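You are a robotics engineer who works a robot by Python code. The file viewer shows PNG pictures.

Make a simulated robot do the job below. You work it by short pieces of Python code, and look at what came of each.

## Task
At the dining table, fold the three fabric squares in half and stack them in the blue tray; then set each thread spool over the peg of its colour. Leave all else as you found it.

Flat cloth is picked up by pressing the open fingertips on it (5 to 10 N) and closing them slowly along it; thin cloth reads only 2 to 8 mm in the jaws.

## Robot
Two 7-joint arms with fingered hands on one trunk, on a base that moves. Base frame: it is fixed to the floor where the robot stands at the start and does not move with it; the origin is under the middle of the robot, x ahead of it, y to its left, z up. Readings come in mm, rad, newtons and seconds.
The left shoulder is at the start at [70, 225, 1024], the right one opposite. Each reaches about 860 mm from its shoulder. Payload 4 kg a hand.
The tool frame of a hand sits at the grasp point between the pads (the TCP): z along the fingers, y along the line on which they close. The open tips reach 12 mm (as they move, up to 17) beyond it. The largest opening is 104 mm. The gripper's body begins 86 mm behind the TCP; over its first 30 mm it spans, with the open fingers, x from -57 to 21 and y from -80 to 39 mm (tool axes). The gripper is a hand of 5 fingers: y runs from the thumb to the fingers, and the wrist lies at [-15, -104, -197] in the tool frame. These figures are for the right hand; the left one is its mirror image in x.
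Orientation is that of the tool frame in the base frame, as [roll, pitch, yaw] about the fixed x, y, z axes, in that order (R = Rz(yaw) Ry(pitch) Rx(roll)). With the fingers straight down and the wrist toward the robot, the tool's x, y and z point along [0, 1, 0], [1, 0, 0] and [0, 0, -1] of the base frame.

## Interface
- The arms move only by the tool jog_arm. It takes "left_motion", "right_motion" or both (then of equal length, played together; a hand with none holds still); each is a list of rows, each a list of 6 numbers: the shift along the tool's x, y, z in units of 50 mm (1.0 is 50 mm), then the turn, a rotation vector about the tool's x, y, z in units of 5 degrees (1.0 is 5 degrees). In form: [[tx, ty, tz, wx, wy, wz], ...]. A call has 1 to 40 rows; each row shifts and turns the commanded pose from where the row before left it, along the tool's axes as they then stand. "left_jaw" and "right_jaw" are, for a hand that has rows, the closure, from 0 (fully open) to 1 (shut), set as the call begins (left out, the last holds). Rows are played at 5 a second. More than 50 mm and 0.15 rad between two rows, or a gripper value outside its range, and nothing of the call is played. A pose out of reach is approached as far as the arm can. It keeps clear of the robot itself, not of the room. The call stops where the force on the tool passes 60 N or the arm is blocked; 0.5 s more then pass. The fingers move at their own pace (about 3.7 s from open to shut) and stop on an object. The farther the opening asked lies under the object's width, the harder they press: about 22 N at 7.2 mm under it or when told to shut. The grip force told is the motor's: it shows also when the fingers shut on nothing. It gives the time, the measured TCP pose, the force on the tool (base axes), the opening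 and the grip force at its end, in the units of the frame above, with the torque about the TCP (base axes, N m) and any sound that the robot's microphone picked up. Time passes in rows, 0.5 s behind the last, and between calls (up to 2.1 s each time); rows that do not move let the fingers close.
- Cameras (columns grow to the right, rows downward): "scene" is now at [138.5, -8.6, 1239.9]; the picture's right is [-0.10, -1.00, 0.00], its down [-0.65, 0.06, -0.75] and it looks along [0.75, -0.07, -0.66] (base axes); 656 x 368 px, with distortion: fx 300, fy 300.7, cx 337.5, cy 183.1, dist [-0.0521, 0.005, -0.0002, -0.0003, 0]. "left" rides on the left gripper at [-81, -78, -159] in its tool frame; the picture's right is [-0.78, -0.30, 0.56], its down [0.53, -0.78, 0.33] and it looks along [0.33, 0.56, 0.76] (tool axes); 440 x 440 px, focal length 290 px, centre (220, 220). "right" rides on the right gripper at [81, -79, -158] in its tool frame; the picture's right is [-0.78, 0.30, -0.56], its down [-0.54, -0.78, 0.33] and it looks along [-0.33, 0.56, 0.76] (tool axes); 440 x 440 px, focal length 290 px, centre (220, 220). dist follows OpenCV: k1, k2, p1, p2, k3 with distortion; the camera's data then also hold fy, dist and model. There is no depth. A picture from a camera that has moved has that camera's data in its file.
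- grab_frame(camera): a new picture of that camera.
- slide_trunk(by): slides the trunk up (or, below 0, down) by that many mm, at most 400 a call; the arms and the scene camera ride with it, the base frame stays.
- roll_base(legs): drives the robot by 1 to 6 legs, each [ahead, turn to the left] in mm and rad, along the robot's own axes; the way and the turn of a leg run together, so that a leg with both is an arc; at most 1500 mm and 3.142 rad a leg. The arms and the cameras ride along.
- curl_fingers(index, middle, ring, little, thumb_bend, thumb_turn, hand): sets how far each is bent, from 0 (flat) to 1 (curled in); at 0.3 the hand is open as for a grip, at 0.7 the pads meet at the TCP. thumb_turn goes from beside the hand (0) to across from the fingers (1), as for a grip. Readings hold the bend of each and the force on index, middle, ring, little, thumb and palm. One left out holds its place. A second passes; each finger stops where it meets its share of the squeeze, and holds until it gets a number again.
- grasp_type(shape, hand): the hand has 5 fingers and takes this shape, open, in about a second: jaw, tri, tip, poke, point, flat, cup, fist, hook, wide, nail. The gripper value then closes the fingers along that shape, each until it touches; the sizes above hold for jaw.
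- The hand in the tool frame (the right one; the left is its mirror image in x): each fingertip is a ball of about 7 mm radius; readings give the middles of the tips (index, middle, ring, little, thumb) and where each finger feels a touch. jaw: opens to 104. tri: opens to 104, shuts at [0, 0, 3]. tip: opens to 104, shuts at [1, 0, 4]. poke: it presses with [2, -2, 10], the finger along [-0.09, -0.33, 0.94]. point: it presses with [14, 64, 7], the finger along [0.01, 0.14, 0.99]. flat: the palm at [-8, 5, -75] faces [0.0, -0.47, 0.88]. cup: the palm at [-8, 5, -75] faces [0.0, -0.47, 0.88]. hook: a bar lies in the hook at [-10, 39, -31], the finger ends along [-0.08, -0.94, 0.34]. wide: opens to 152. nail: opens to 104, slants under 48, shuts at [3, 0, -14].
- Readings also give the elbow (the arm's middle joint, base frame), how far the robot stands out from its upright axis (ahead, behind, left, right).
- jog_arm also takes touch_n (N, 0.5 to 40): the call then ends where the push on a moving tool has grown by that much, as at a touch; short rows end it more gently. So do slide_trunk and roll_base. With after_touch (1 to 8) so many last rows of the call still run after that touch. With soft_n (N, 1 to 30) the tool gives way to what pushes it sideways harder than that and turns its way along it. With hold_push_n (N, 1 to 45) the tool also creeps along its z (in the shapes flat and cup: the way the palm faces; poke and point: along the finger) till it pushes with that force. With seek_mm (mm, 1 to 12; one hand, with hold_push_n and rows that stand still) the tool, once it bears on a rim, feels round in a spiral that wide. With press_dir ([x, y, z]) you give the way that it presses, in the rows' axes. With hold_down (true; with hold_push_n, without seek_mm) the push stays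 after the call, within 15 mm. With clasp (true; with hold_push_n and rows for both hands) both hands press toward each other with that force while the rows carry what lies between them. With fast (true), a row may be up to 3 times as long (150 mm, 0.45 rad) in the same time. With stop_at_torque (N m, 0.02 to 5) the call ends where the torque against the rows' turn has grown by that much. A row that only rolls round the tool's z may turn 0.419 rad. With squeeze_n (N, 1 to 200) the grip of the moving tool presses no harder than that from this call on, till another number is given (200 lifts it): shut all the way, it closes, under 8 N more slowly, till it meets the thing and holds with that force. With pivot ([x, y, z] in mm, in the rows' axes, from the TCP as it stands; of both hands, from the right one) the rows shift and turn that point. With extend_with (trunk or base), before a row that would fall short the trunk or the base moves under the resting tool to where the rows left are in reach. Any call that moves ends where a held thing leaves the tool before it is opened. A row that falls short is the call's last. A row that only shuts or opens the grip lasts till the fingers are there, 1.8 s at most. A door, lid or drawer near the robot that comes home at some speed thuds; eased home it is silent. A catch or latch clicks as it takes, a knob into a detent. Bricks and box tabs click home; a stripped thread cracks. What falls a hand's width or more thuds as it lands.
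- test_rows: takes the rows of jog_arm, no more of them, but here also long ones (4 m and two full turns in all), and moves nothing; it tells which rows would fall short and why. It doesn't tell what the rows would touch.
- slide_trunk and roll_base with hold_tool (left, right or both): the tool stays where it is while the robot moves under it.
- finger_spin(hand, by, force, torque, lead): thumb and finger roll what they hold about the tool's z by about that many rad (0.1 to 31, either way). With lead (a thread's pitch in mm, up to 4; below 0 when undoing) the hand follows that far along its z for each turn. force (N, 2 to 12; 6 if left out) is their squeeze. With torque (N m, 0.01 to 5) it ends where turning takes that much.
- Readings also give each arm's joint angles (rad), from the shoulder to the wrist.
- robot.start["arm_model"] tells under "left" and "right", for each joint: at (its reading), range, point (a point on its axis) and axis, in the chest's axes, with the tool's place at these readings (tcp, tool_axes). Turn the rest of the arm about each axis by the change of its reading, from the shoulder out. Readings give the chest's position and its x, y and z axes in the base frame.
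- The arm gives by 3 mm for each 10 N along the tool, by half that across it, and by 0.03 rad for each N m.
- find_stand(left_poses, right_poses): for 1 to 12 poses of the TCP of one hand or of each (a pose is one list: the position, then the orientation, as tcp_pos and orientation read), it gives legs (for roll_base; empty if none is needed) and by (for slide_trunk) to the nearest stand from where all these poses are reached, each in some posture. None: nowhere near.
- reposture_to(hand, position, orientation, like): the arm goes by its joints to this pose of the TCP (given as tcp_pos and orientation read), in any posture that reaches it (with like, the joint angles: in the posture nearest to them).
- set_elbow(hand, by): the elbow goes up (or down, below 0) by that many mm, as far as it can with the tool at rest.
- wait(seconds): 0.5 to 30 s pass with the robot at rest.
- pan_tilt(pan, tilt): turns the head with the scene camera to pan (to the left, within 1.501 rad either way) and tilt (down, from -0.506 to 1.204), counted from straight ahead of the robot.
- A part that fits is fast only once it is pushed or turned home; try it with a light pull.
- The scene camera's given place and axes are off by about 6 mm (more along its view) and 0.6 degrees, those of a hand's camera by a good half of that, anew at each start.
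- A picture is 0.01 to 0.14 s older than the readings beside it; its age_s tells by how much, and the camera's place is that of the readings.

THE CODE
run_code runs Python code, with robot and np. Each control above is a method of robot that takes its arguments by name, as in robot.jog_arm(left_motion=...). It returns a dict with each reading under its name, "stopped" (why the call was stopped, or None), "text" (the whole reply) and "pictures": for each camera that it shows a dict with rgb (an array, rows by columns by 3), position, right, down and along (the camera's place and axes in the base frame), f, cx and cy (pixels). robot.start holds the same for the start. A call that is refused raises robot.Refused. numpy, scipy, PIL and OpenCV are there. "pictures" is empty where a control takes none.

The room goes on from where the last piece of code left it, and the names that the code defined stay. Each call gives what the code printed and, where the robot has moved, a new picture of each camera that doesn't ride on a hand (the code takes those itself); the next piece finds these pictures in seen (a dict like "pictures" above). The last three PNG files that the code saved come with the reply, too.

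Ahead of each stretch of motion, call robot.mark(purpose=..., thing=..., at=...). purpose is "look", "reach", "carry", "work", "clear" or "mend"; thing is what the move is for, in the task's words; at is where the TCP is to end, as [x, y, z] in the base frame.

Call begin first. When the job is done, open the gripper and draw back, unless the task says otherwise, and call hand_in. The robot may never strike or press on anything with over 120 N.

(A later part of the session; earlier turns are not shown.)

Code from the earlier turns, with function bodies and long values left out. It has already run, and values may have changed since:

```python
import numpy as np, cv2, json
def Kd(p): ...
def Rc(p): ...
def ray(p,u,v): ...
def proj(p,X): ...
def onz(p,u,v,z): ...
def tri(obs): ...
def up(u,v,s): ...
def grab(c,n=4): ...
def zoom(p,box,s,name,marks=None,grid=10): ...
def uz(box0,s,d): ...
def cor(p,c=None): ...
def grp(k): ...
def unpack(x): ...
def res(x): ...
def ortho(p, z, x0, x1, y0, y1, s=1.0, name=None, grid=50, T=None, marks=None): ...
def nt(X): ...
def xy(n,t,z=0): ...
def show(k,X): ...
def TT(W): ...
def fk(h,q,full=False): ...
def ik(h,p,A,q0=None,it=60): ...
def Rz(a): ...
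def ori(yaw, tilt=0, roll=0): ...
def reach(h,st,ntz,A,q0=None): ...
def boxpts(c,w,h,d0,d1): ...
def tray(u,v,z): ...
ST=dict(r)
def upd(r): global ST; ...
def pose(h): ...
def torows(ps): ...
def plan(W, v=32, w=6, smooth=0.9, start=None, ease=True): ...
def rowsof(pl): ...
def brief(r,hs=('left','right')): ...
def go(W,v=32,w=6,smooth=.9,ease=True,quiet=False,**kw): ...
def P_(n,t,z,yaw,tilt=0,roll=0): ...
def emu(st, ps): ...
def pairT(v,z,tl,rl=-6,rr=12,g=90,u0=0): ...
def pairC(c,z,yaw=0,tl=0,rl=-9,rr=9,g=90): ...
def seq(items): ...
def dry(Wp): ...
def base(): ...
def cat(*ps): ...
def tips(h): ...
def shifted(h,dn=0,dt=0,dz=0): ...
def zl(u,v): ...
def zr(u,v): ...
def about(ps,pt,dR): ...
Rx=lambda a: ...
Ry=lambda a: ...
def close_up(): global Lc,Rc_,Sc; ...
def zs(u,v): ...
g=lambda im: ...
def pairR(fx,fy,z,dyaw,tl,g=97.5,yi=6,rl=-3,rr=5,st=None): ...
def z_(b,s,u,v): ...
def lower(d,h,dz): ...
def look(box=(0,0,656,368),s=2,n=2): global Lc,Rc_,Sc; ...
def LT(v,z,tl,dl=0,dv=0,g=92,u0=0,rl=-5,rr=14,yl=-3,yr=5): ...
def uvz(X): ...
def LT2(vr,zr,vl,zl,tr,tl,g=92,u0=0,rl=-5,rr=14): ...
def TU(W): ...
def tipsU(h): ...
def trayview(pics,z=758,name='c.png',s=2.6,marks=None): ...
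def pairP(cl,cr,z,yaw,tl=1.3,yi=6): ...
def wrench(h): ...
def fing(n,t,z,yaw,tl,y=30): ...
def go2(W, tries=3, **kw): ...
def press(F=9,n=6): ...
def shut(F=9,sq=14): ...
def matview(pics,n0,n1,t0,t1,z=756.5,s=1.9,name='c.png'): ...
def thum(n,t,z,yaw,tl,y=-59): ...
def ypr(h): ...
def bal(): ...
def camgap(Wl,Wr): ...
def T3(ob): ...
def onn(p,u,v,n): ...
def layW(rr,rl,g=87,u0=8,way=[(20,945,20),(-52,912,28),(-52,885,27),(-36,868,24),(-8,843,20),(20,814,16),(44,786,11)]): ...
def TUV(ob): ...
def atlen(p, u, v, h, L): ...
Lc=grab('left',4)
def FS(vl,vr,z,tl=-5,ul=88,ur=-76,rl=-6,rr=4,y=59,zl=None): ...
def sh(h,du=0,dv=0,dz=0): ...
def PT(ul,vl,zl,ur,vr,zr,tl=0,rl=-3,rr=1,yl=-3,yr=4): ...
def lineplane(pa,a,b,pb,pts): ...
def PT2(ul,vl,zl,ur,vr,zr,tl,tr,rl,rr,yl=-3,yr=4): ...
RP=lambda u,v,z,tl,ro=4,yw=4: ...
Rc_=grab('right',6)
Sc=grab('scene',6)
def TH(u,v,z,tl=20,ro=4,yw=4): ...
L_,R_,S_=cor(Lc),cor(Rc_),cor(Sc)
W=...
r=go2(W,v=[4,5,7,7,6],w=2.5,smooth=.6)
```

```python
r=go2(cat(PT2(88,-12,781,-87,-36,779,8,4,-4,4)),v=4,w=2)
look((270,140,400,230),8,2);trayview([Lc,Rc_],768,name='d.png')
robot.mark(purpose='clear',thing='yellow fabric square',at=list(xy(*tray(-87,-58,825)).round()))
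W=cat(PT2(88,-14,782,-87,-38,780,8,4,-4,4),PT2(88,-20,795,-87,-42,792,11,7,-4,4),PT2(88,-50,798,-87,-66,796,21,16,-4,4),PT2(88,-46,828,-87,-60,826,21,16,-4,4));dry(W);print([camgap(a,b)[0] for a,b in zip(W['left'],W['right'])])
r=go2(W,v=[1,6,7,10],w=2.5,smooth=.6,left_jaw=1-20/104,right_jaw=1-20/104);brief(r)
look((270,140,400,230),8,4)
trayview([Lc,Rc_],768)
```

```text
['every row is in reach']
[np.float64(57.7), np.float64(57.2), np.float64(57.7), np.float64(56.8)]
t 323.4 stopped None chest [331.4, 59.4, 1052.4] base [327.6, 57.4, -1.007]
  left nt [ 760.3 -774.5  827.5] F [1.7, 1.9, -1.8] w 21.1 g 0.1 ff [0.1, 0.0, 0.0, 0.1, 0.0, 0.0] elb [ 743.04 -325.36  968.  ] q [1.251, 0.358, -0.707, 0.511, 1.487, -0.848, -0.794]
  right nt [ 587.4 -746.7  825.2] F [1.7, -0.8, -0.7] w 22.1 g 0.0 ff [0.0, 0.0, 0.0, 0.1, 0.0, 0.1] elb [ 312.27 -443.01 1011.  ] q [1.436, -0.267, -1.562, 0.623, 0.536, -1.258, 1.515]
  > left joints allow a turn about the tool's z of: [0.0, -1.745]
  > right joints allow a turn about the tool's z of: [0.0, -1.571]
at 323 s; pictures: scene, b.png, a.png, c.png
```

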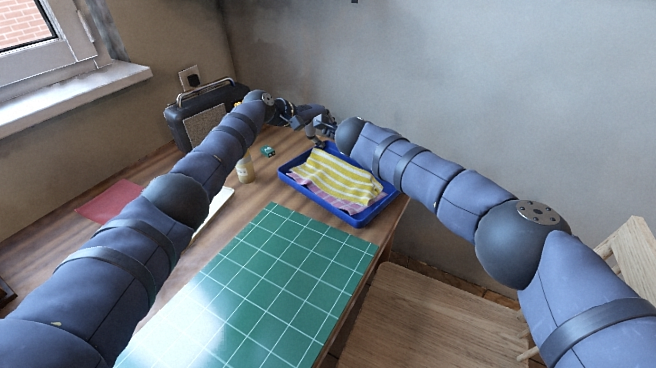

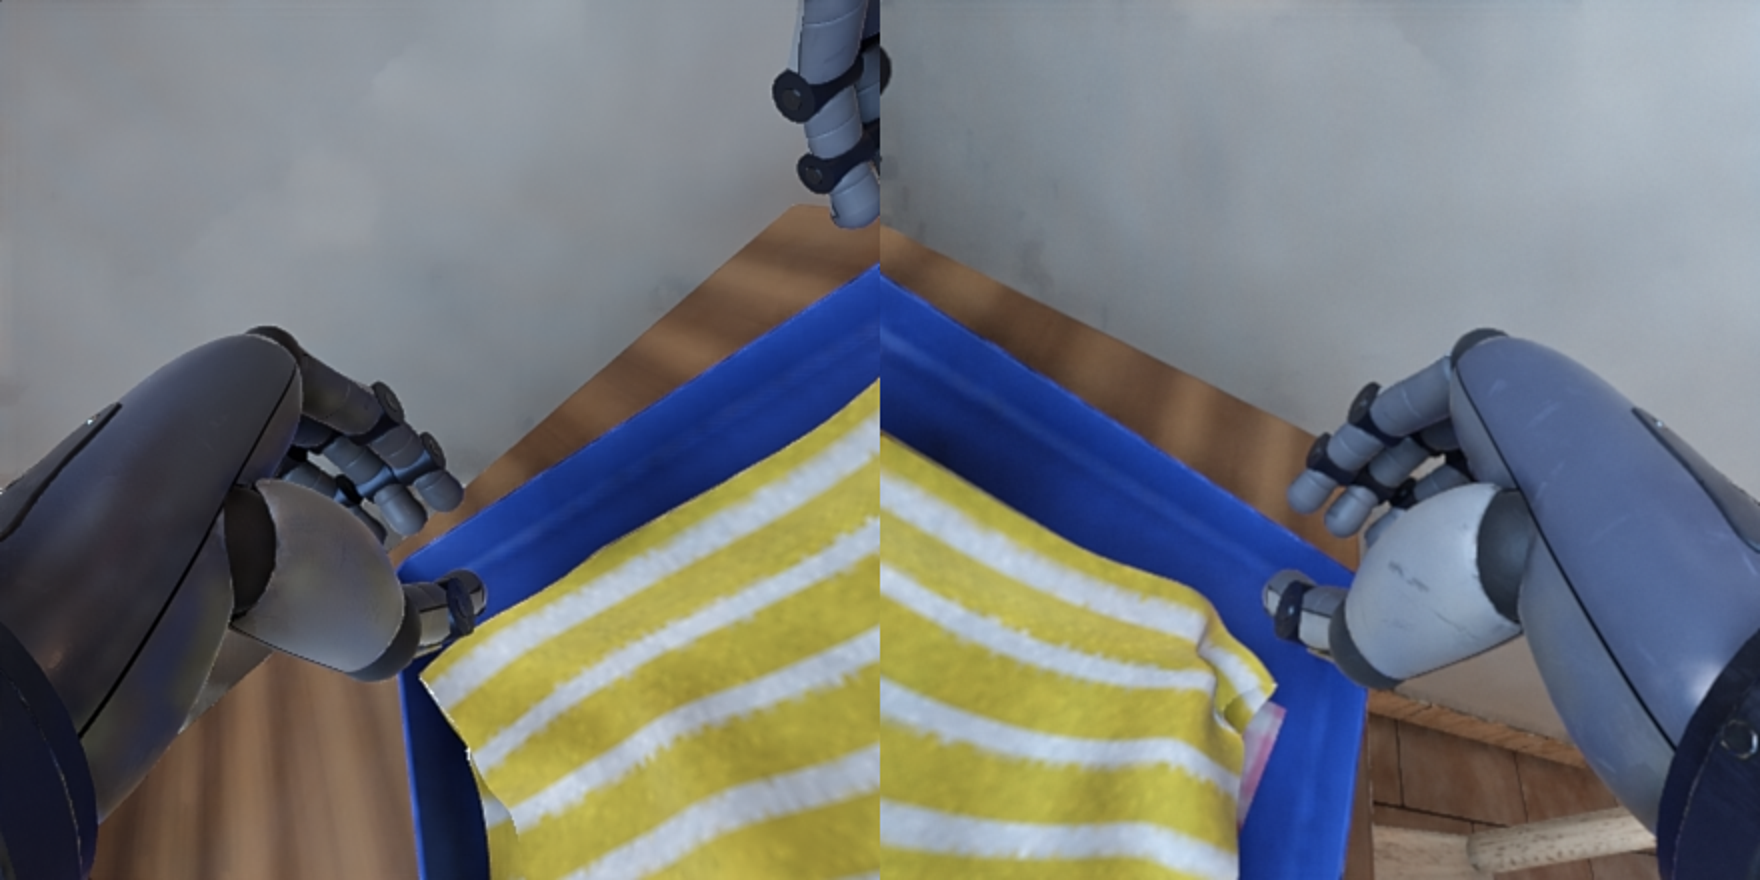

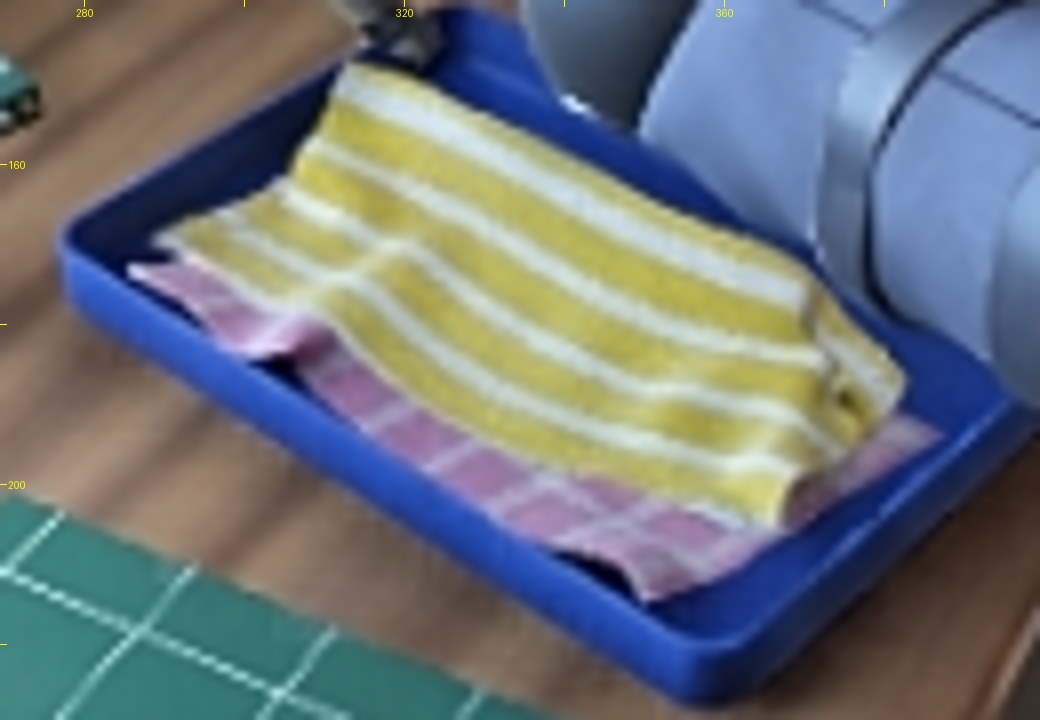

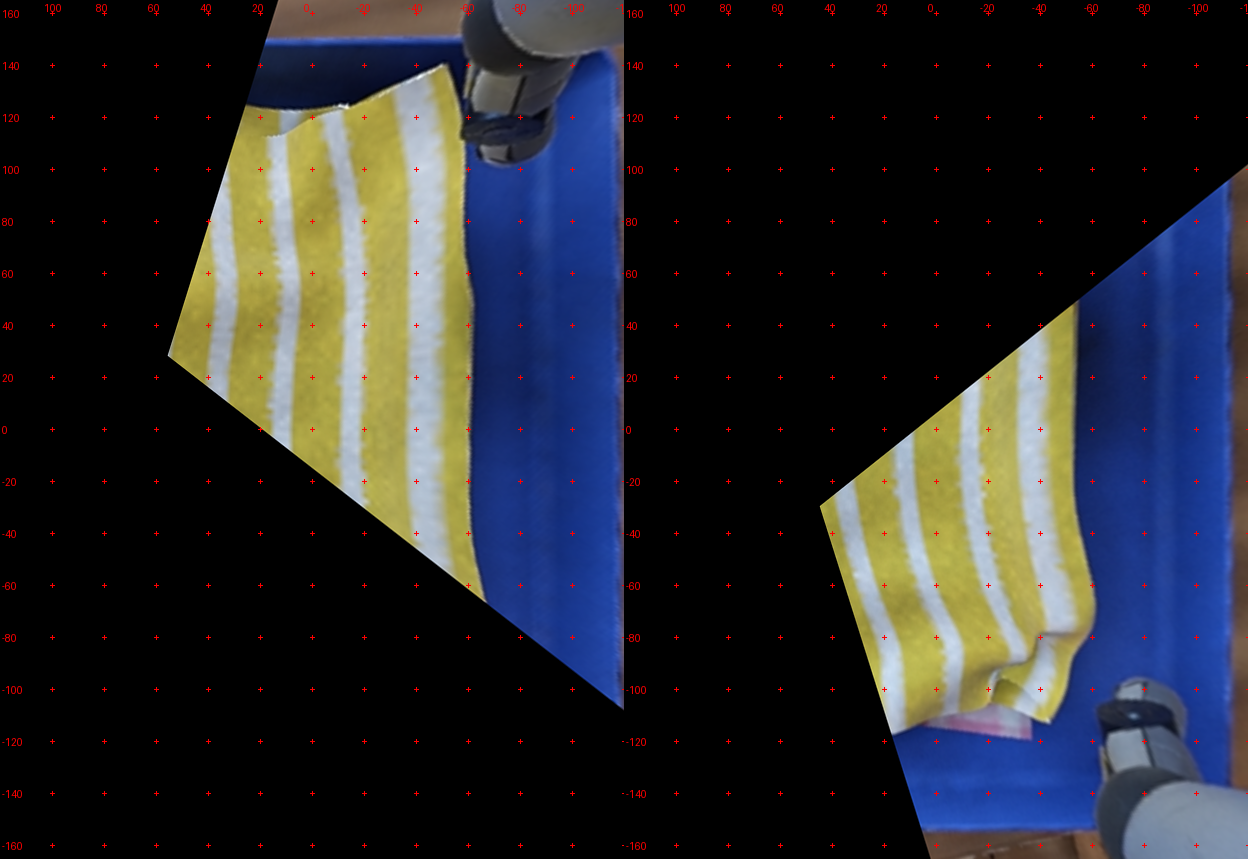

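```python
L_,R_,S_=cor(Lc),cor(Rc_),cor(Sc)
print('left end',TUV([(L_,210,341),(S_,313,147.5)]),'right end',TUV([(R_,197,343),(S_,382.5,188)]),'kink',TUV([(R_,161,304),(S_,370.5,174.5)]))
print('w3 left',TUV([(L_,236,378),(S_,308.5,157.5)]),'w2',TUV([(L_,256,412),(S_,305,162.5)]))
trayview([Sc],766,s=3.5)
```

```text
left end [122.1 -25.  797.2] right end [-110.5  -39.8  770.9] kink [-68.9 -41.8 790.1]
w3 left [120.3  -5.1 774.4] w2 [111.6  17.7 773.2]
at 323 s; pictures: c.png
```

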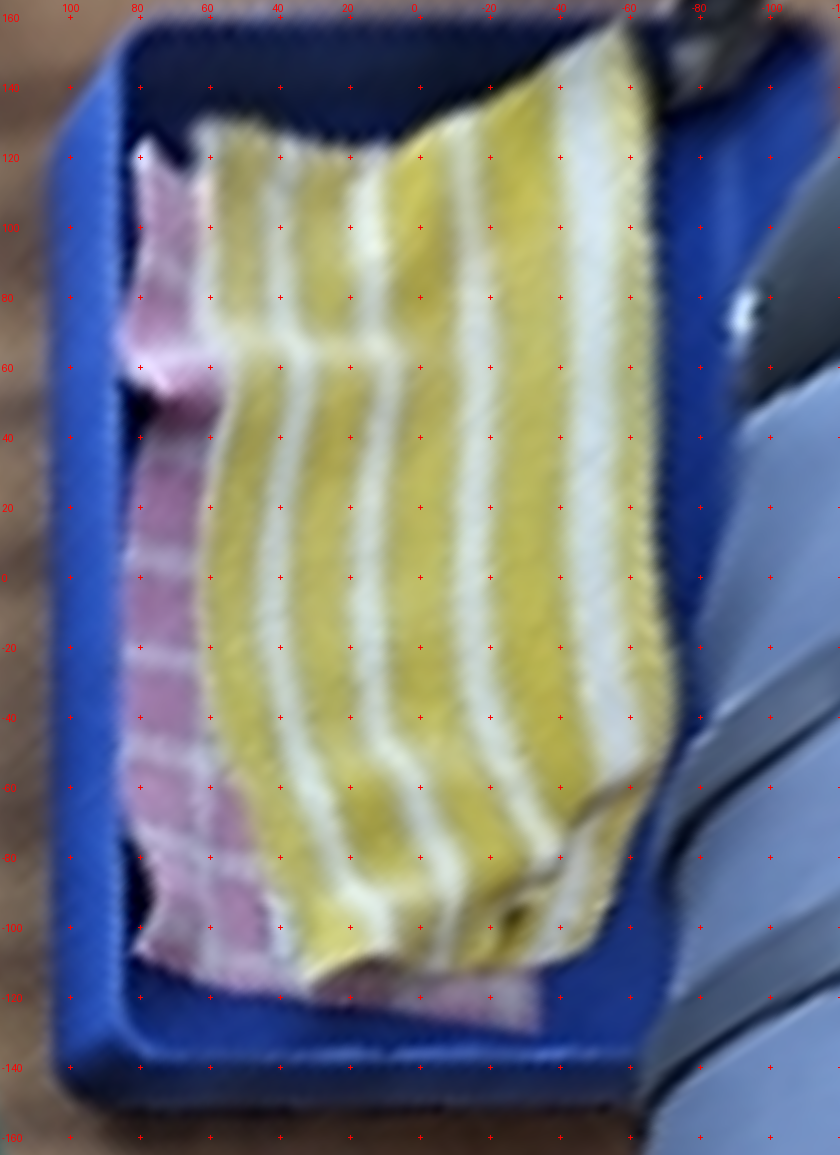

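```python
robot.mark(purpose='work',thing='yellow fabric square',at=list(xy(*tray(-55,-48,769)).round()))
W=cat(PT2(85,-31,812,-56,-39,810,16,12,-9,11),PT2(85,-35,795,-56,-41,793,15,11,-9,11),PT2(85,-43,770,-56,-49,770,15,11,-9,11));dry(W);print([camgap(a,b)[0] for a,b in zip(W['left'],W['right'])])
r=go2(W,v=[5,6,6],w=2.5,smooth=.6,left_jaw=.97,right_jaw=.97,squeeze_n=14);brief(r);print(tipsU('left'),tipsU('right'))
look((270,140,400,230),8,4)
```

```text
['left hand would fall short: row 2, 3 (row 2: the arm is stretched; short by 7.0 mm and 0.0 rad; no clear posture reaches the last pose from here; it does with the base 100.0 mm ahead and 0.0 to the left; it does with the tool turned by [0.017, -0.506, 0.14] rad about the base axes; with extend_with the robot looks for a place from which the rows are in reach)', "right hand would fall short: row 3 (row 3: the arm would meet the robot's body; short by 11.0 mm and 0.0 rad; the last pose is in reach with the trunk moved by -50.0 mm; with extend_with the robot looks for a place from which the rows are in reach)"]
[np.float64(54.0), np.float64(53.1), np.float64(53.4)]
t 326.3 stopped None chest [331.6, 59.7, 1053.4] base [327.6, 57.4, -1.007]
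  left nt [ 759.3 -759.8  799.2] F [0.5, 1.4, -1.2] w 3.7 g 0.1 ff [0.0, 0.0, 0.0, 0.1, 0.0, 0.0] elb [ 703.52 -356.76 1014.  ] q [1.403, 0.213, -0.698, 0.037, 1.595, -0.946, -1.042]
  right nt [ 621.3 -735.9  792.4] F [-0.5, 1.2, -1.0] w 3.7 g 0.0 ff [0.1, 0.1, 0.1, 0.0, 0.1, 0.1] elb [ 331.38 -426.05  996.  ] q [1.375, -0.342, -1.503, 0.476, 0.553, -1.105, 1.529]
  > left hand out of reach, approached as far as the arm can: row 12 (row 12: joint 4 at its end (1 is at the shoulder); short by 6.0 mm and 0.0 rad)
  > left joints allow a turn about the tool's z of: [0.0, 0.0]
  > right joints allow a turn about the tool's z of: [0.0, -1.047]
[[ 76.73 -40.89 797.51]
 [ 93.91 -43.13 796.28]
 [109.2  -43.38 797.39]
 [126.09 -43.71 807.57]
 [ 82.85 -24.22 793.55]] [[-48.79 -48.47 791.08]
 [-66.15 -52.07 787.99]
 [-82.85 -53.15 788.74]
 [-99.24 -54.01 797.92]
 [-56.11 -33.15 787.32]]
at 326 s; pictures: scene, b.png, a.png
```

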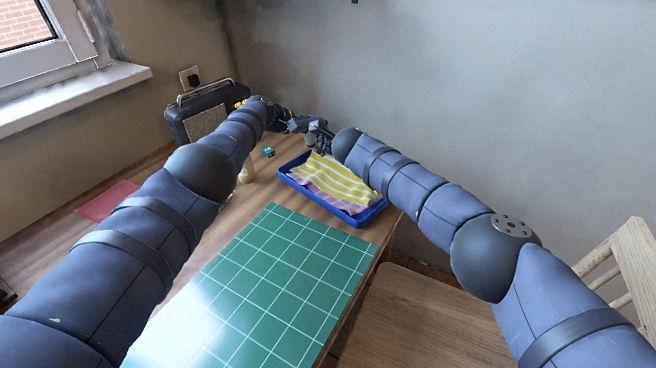

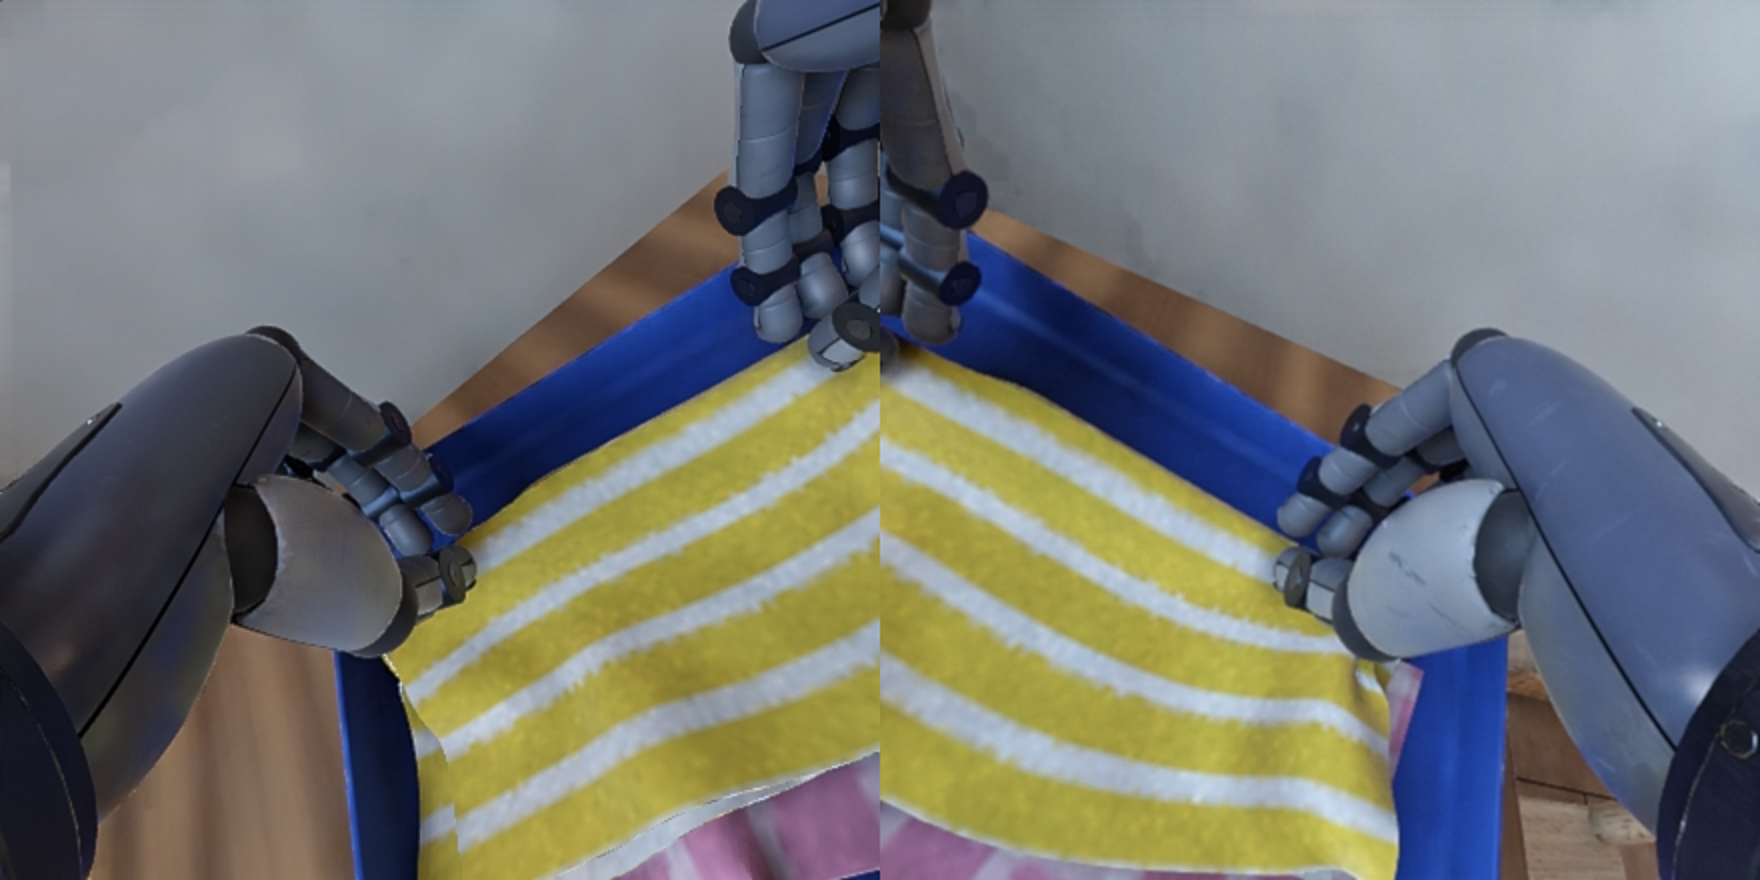

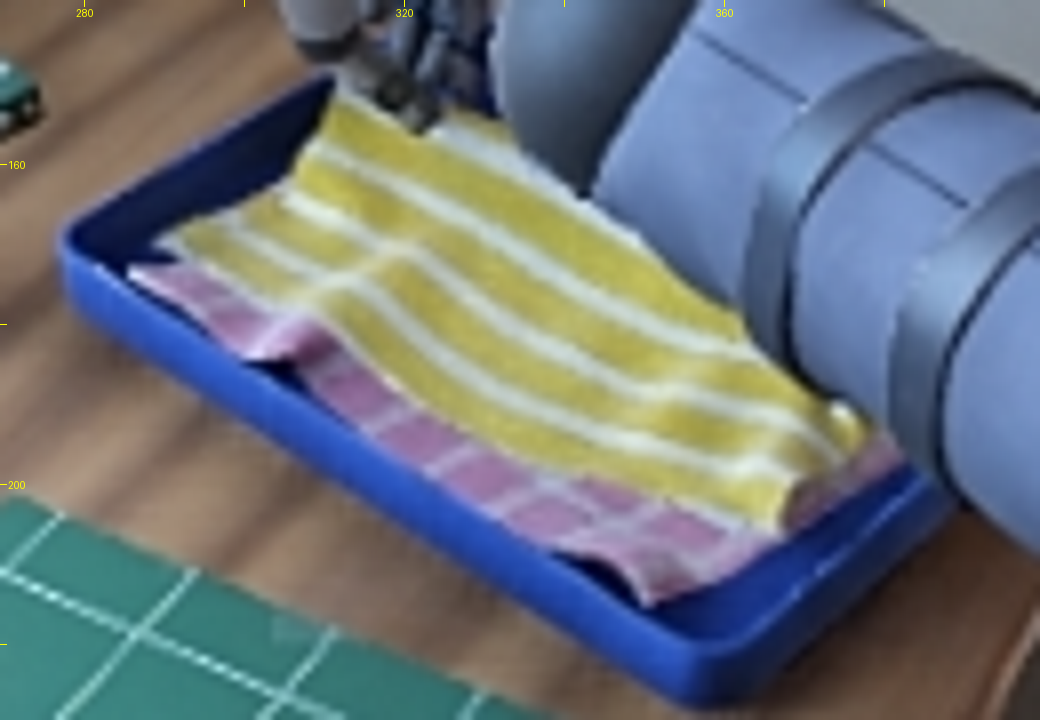

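```python
W=cat(PT2(85,-36,790,-56,-42,786,23,18,-7,12),PT2(85,-41,772.5,-56,-47,772,26,21,-7,12));r=dry(W);print([camgap(a,b)[0] for a,b in zip(W['left'],W['right'])])
if 'every row' in r['text']:
    r=go2(W,v=5,w=2.5,smooth=.6);brief(r);print(tipsU('left'),tipsU('right'))
    look((270,140,400,230),8,4)
```

```text
['every row is in reach']
[np.float64(53.3), np.float64(54.8)]
t 328.3 stopped None chest [331.2, 59.5, 1052.8] base [327.6, 57.4, -1.007]
  left nt [ 758.  -767.8  773.2] F [0.3, 1.2, -0.8] w 3.7 g 0.1 ff [0.1, 0.1, 0.0, 0.0, 0.0, 0.0] elb [ 735.4  -319.74  940.  ] q [1.154, 0.333, -0.604, 0.429, 1.639, -0.796, -1.042]
  right nt [ 620.4 -741.7  773.1] F [0.6, 0.2, -1.4] w 3.7 g 0.1 ff [0.1, 0.1, 0.0, 0.0, 0.1, 0.0] elb [ 323.49 -427.71  978.  ] q [1.33, -0.314, -1.663, 0.565, 0.4, -1.079, 1.745]
  > left joints allow a turn about the tool's z of: [0.0, -0.175]
  > right joints allow a turn about the tool's z of: [0.0, -1.047]
[[ 77.42 -49.21 772.84]
 [ 94.65 -51.42 772.46]
 [109.9  -51.28 773.98]
 [126.51 -49.6  784.49]
 [ 83.52 -33.43 766.14]] [[-48.26 -54.36 773.26]
 [-65.49 -58.62 770.27]
 [-82.21 -59.73 770.65]
 [-98.89 -59.2  779.3 ]
 [-55.53 -39.98 766.72]]
at 328 s; pictures: scene, b.png, a.png
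```

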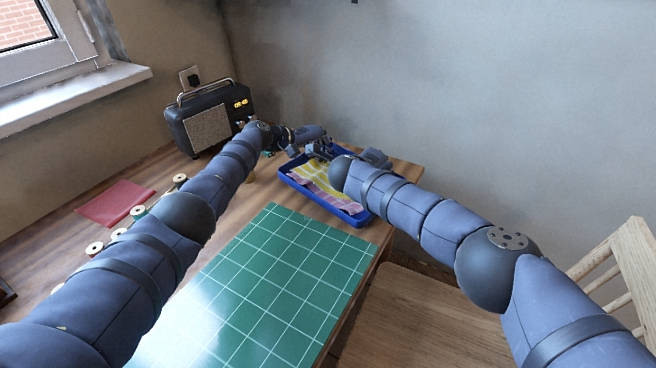

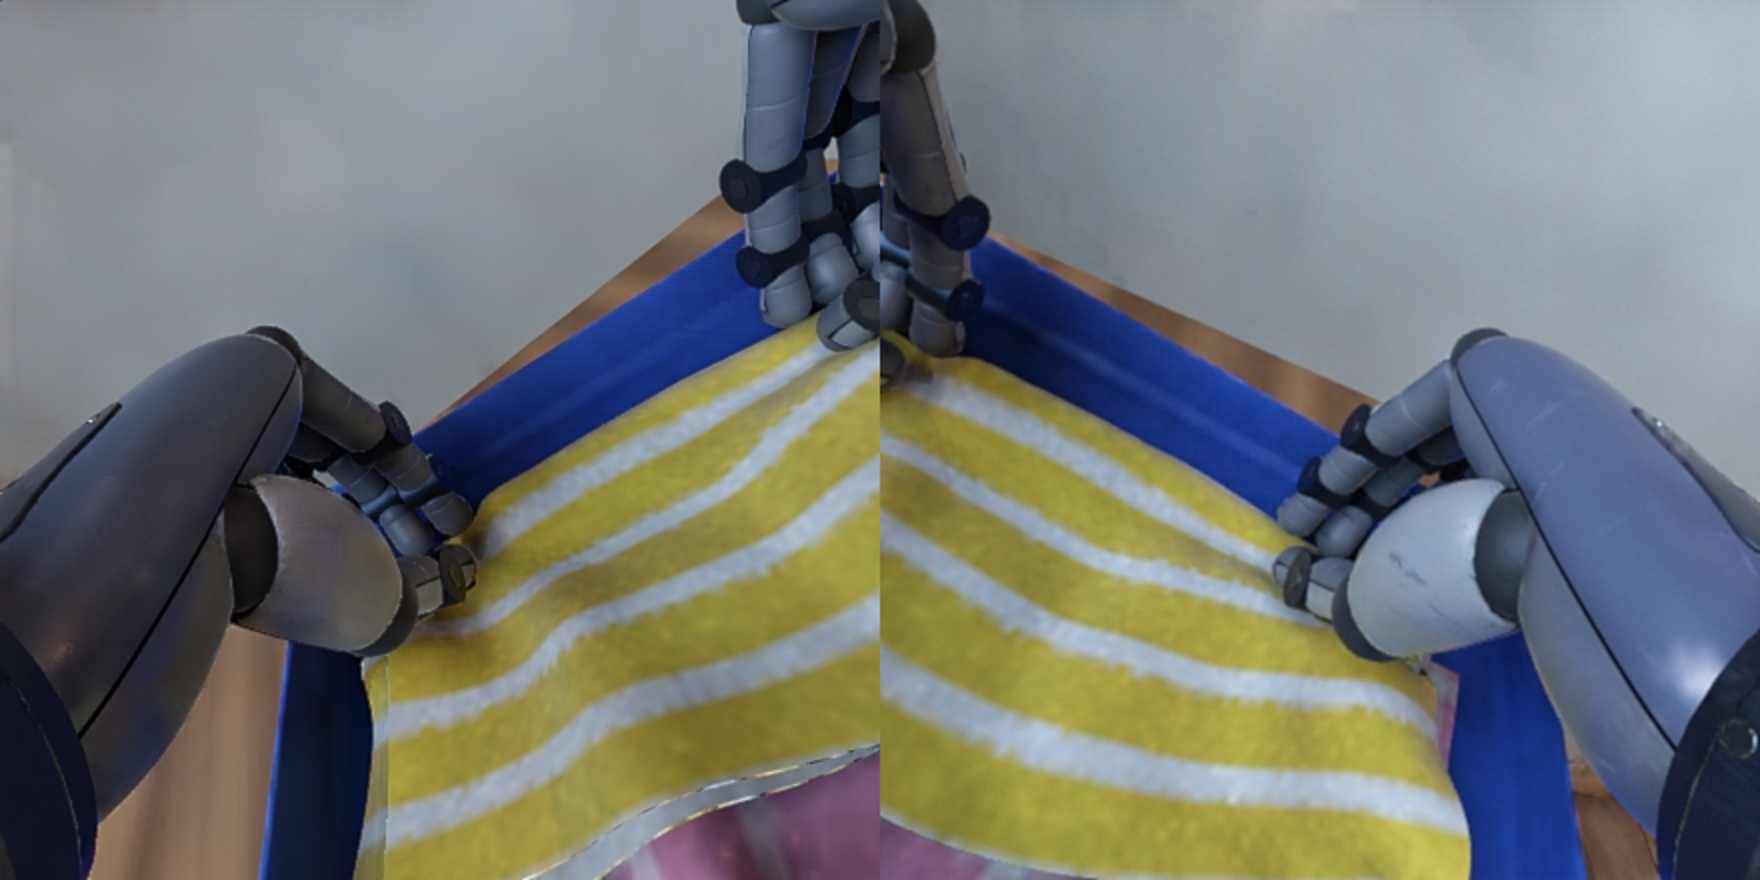

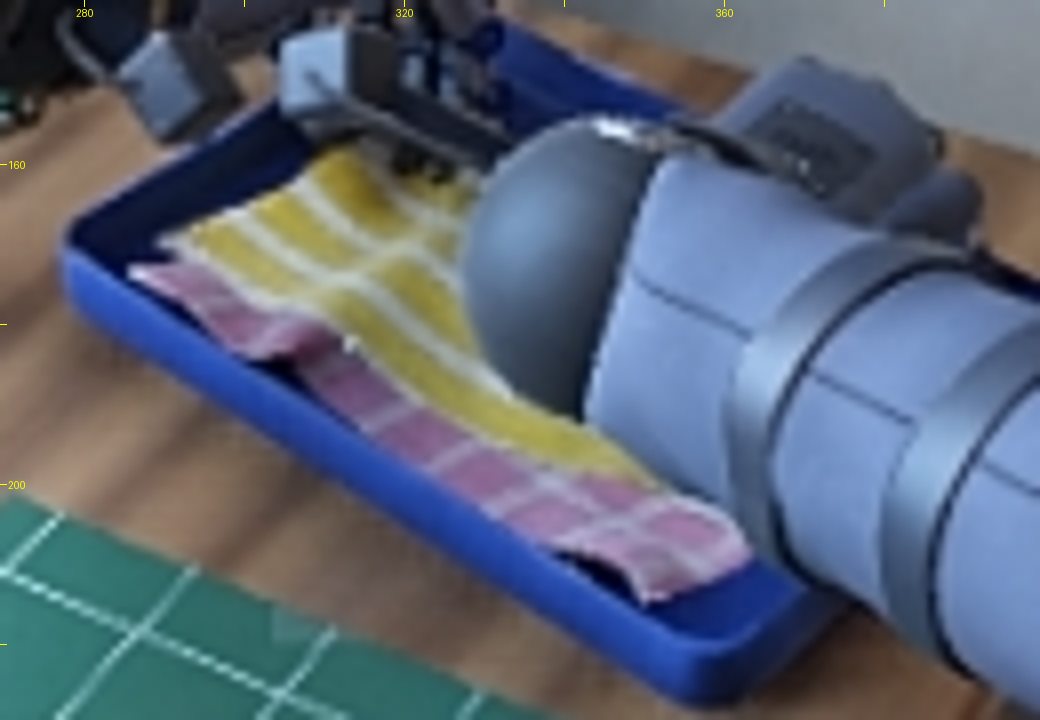

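```python
robot.mark(purpose='clear',thing='yellow fabric square',at=list(xy(*tray(-95,70,925)).round()))
W=cat(PT2(85,-40,800,-56,-46,800,25,20,-7,12),PT2(90,10,870,-80,5,870,16,14,-5,7),PT2(97,75,925,-97,75,925,8,8,-3,3));r=dry(W);print([camgap(a,b)[0] for a,b in zip(W['left'],W['right'])])
r=go2({h:x[:1] for h,x in W.items()},v=12,smooth=.5) if False else None
r=go2(W,v=[11,24,26],w=4);brief(r)
look((270,140,400,230),8,4)
trayview([Lc,Rc_,Sc],768,s=2.4)
```

```text
['every row is in reach']
[np.float64(54.7), np.float64(57.5), np.float64(61.4)]
t 331.5 stopped None chest [331.5, 59.5, 1053.4] base [327.6, 57.4, -1.007]
  left nt [ 798.1 -657.7  924.4] F [1.4, 1.7, -1.0] w 4.1 g 0.0 ff [0.0, 0.1, 0.0, 0.1, 0.1, 0.0] elb [ 831.75 -248.86  994.  ] q [1.281, 0.724, -0.806, 1.122, 1.375, -1.216, -0.293]
  right nt [ 608.3 -612.1  924.4] F [-1.2, 0.9, -1.0] w 3.7 g 0.0 ff [0.1, 0.0, 0.1, 0.0, 0.0, 0.0] elb [ 295.94 -454.56 1076.9 ] q [1.642, -0.208, -1.499, 1.101, 0.81, -1.693, 1.648]
  > left joints allow a turn about the tool's z of: [0.698, -2.269]
  > right joints allow a turn about the tool's z of: [0.349, -2.443]
at 332 s; pictures: scene, b.png, a.png, c.png
```

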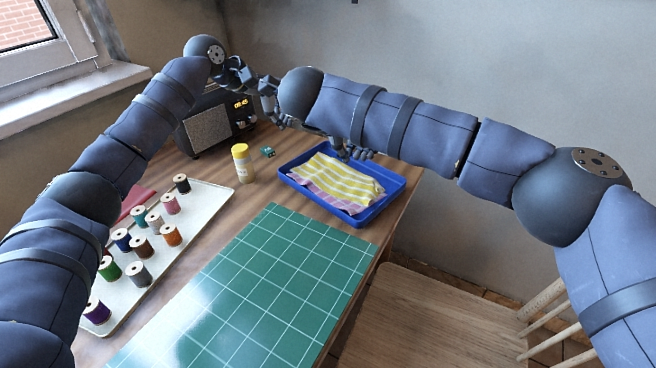

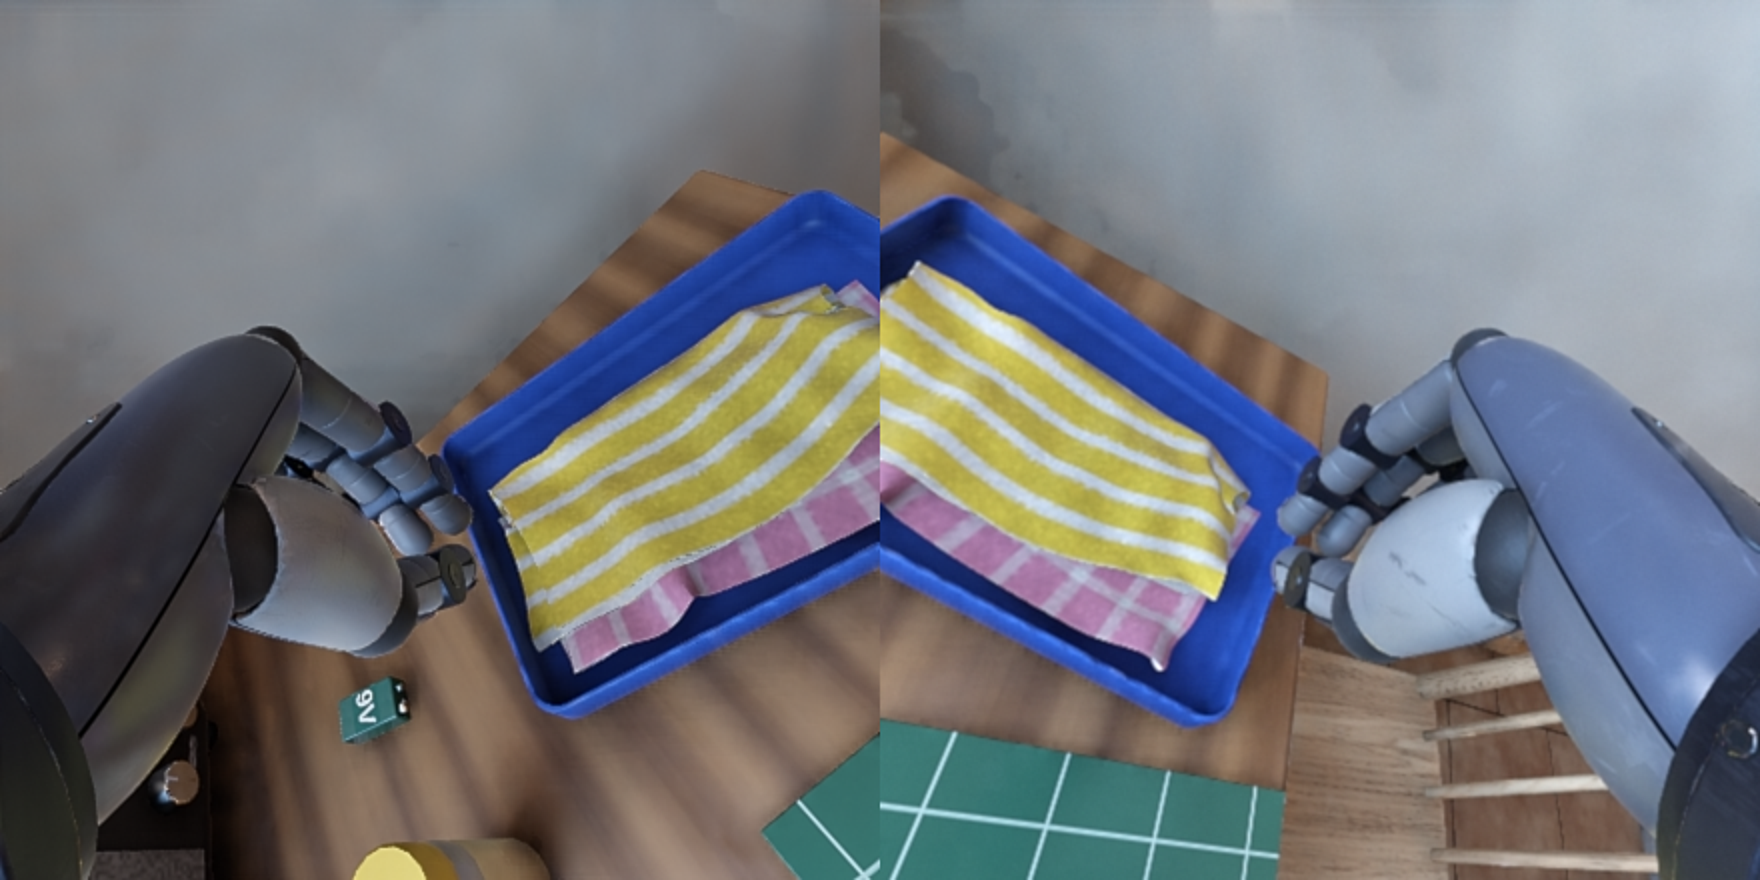

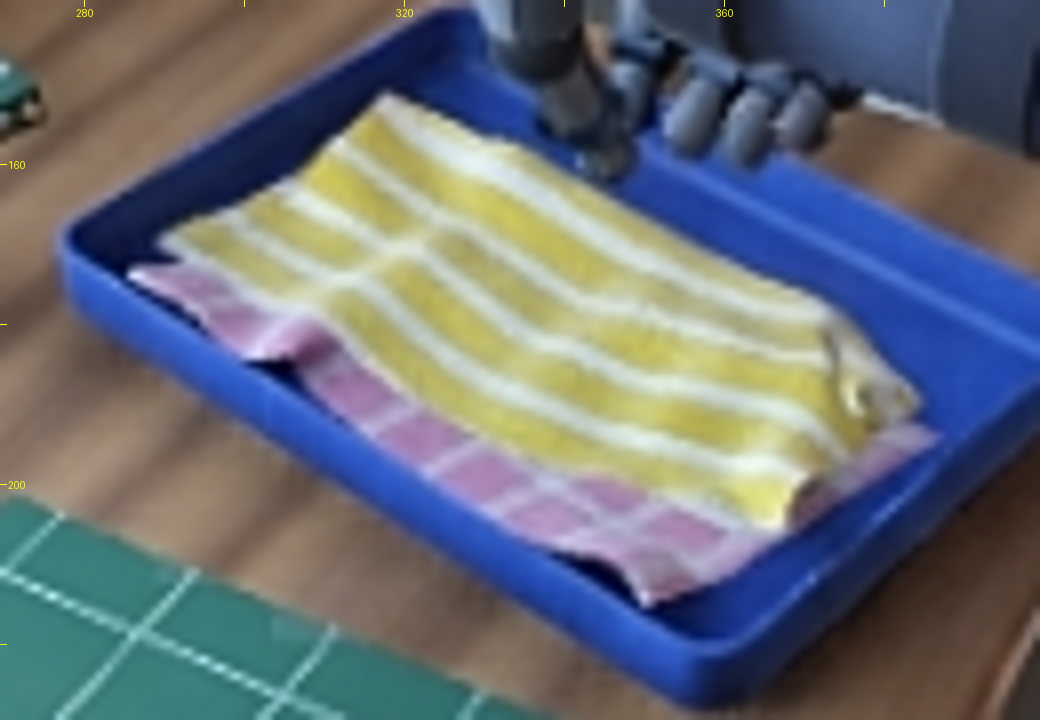

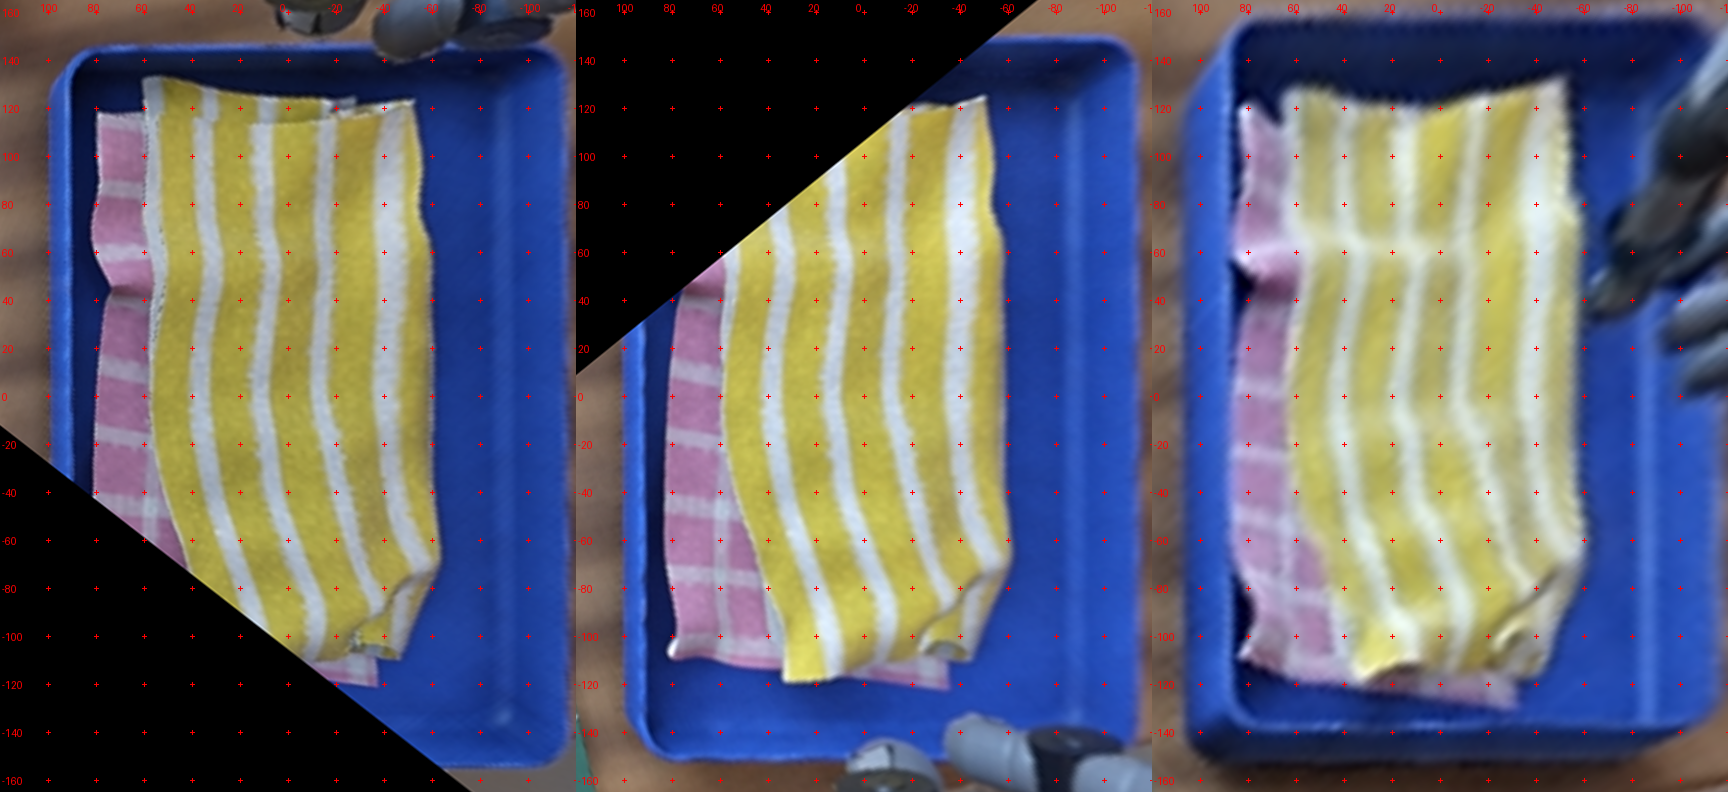

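```python
b0=base();print(b0)
st=(b0[0],b0[1],20.,ST['chest position'][2])
def inframe(st,d): return {h:emu(st,p) for h,p in d.items()}
pick=pairP((658,254),(658,60),767,-1,.8)
pre=pairP((690,254),(690,60),930,-1,4)
for nm,d in(('pre',pre),('pick',pick)):
    e=inframe(st,d);print(nm,{h:nt(p[0]).round() for h,p in e.items()})
W=cat(inframe(st,pre),inframe(st,pairP((660,254),(660,60),830,-1,.8)),inframe(st,pick));dry(W)
st2=(b0[0],b0[1],28.,ST['chest position'][2])
W=cat(inframe(st2,pre),inframe(st2,pairP((660,254),(660,60),830,-1,.8)),inframe(st2,pick));dry(W)
st2=(b0[0],b0[1],12.,ST['chest position'][2])
W=cat(inframe(st2,pre),inframe(st2,pairP((660,254),(660,60),830,-1,.8)),inframe(st2,pick));dry(W)
```

```text
[329.43 -45.75 -75.54]
pre {'left': array([ 593., -434.,  930.]), 'right': array([ 400., -415.,  930.])}
pick {'left': array([ 596., -402.,  767.]), 'right': array([ 403., -383.,  767.])}
    ['every row is in reach']
    ['every row is in reach']
    ['left hand would fall short: row 2, 3 (row 2: joint 4 at its end (1 is at the shoulder); short by 59.0 mm and 0.035 rad; another posture of the arm reaches the last pose; with extend_with the robot looks for a place from which the rows are in reach)']
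at 332 s; pictures: scene
```

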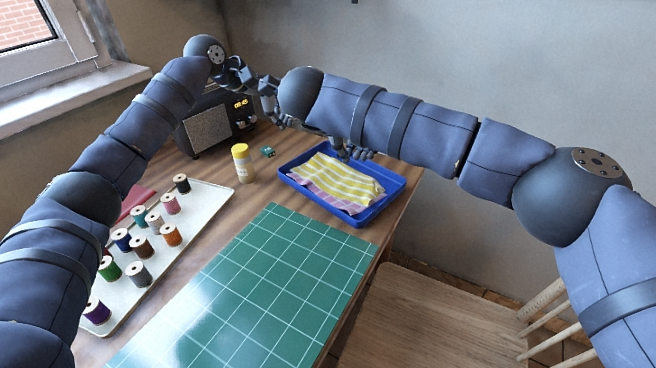

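```python
st=(b0[0],b0[1],26.,ST['chest position'][2])
pre=pairP((700,254),(700,60),935,-1,4)
robot.mark(purpose='reach',thing='orange fabric square',at=list(xy(658,60,767).round()))
W=cat(inframe(st,pre));dry(W)
r=go(W,v=30,w=5,left_jaw=1-62/104,right_jaw=1-62/104);print(camgap(pose('left'),pose('right')))
```

```text
['every row is in reach']
t 334.6 stopped None chest [331.3, 59.2, 1052.6] base [327.6, 57.4, -1.007]
  left nt [ 549.5 -468.4  935.7] F [0.4, 1.6, -0.4] w 61.2 g 0.1 ff [0.1, 0.0, 0.0, 0.0, 0.1, 0.0] elb [ 842.92 -227.24  981.  ] q [1.22, 0.792, -0.895, 2.246, 1.14, -1.513, 0.703]
  right nt [ 358.3 -430.3  934. ] F [-1.0, 1.3, 0.2] w 64.3 g 0.1 ff [0.1, 0.0, 0.0, 0.0, 0.0, 0.1] elb [  95.4  -450.93 1220.  ] q [2.145, 0.384, -1.758, 2.384, 1.438, -1.698, 2.304]
  > left joints allow a turn about the tool's z of: [3.665, -2.793]
  > right joints allow a turn about the tool's z of: [1.745, -5.061]
(np.float64(54.0), array([53.5, -7.2,  2.1]))
at 335 s; pictures: scene
```

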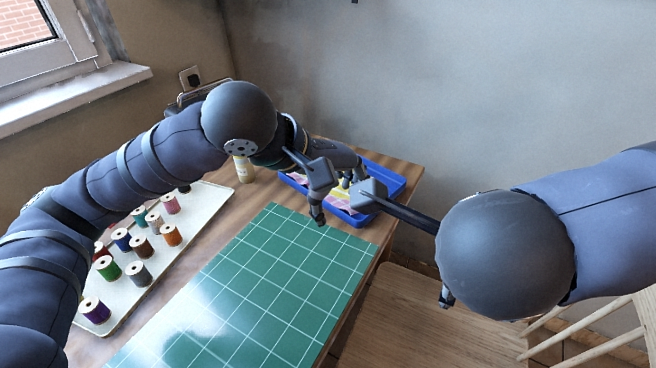

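```python
r=upd(robot.roll_base(legs=[[0,float(np.radians(26-base()[2]))]]));brief(r);print(base())
r=upd(robot.pan_tilt(pan=0.0,tilt=1.05))
look((0,0,656,368),2,4)
matview([Lc,Rc_,Sc],500,820,0,320,s=1.8)
```

```text
t 339.1 stopped None chest [331.4, 59.6, 1052.6] base [331.0, 60.9, 0.708]
  left nt [719.4 232.9 935.5] F [-2.5, -0.1, -1.7] w 61.2 g 0.1 ff [0.1, 0.0, 0.1, 0.0, 0.0, 0.1] elb [436.15 486.76 981.  ] q [1.218, 0.792, -0.894, 2.246, 1.14, -1.513, 0.703]
  right nt [710.5  39.3 934.1] F [-1.8, 0.2, -0.7] w 64.3 g 0.0 ff [0.1, 0.0, 0.0, 0.0, 0.0, 0.1] elb [ 770.7 -216.6 1220. ] q [2.145, 0.38, -1.756, 2.379, 1.438, -1.698, 2.302]
[333.74 -43.46  22.72]
at 340 s; pictures: scene, b.png, a.png, c.png
```

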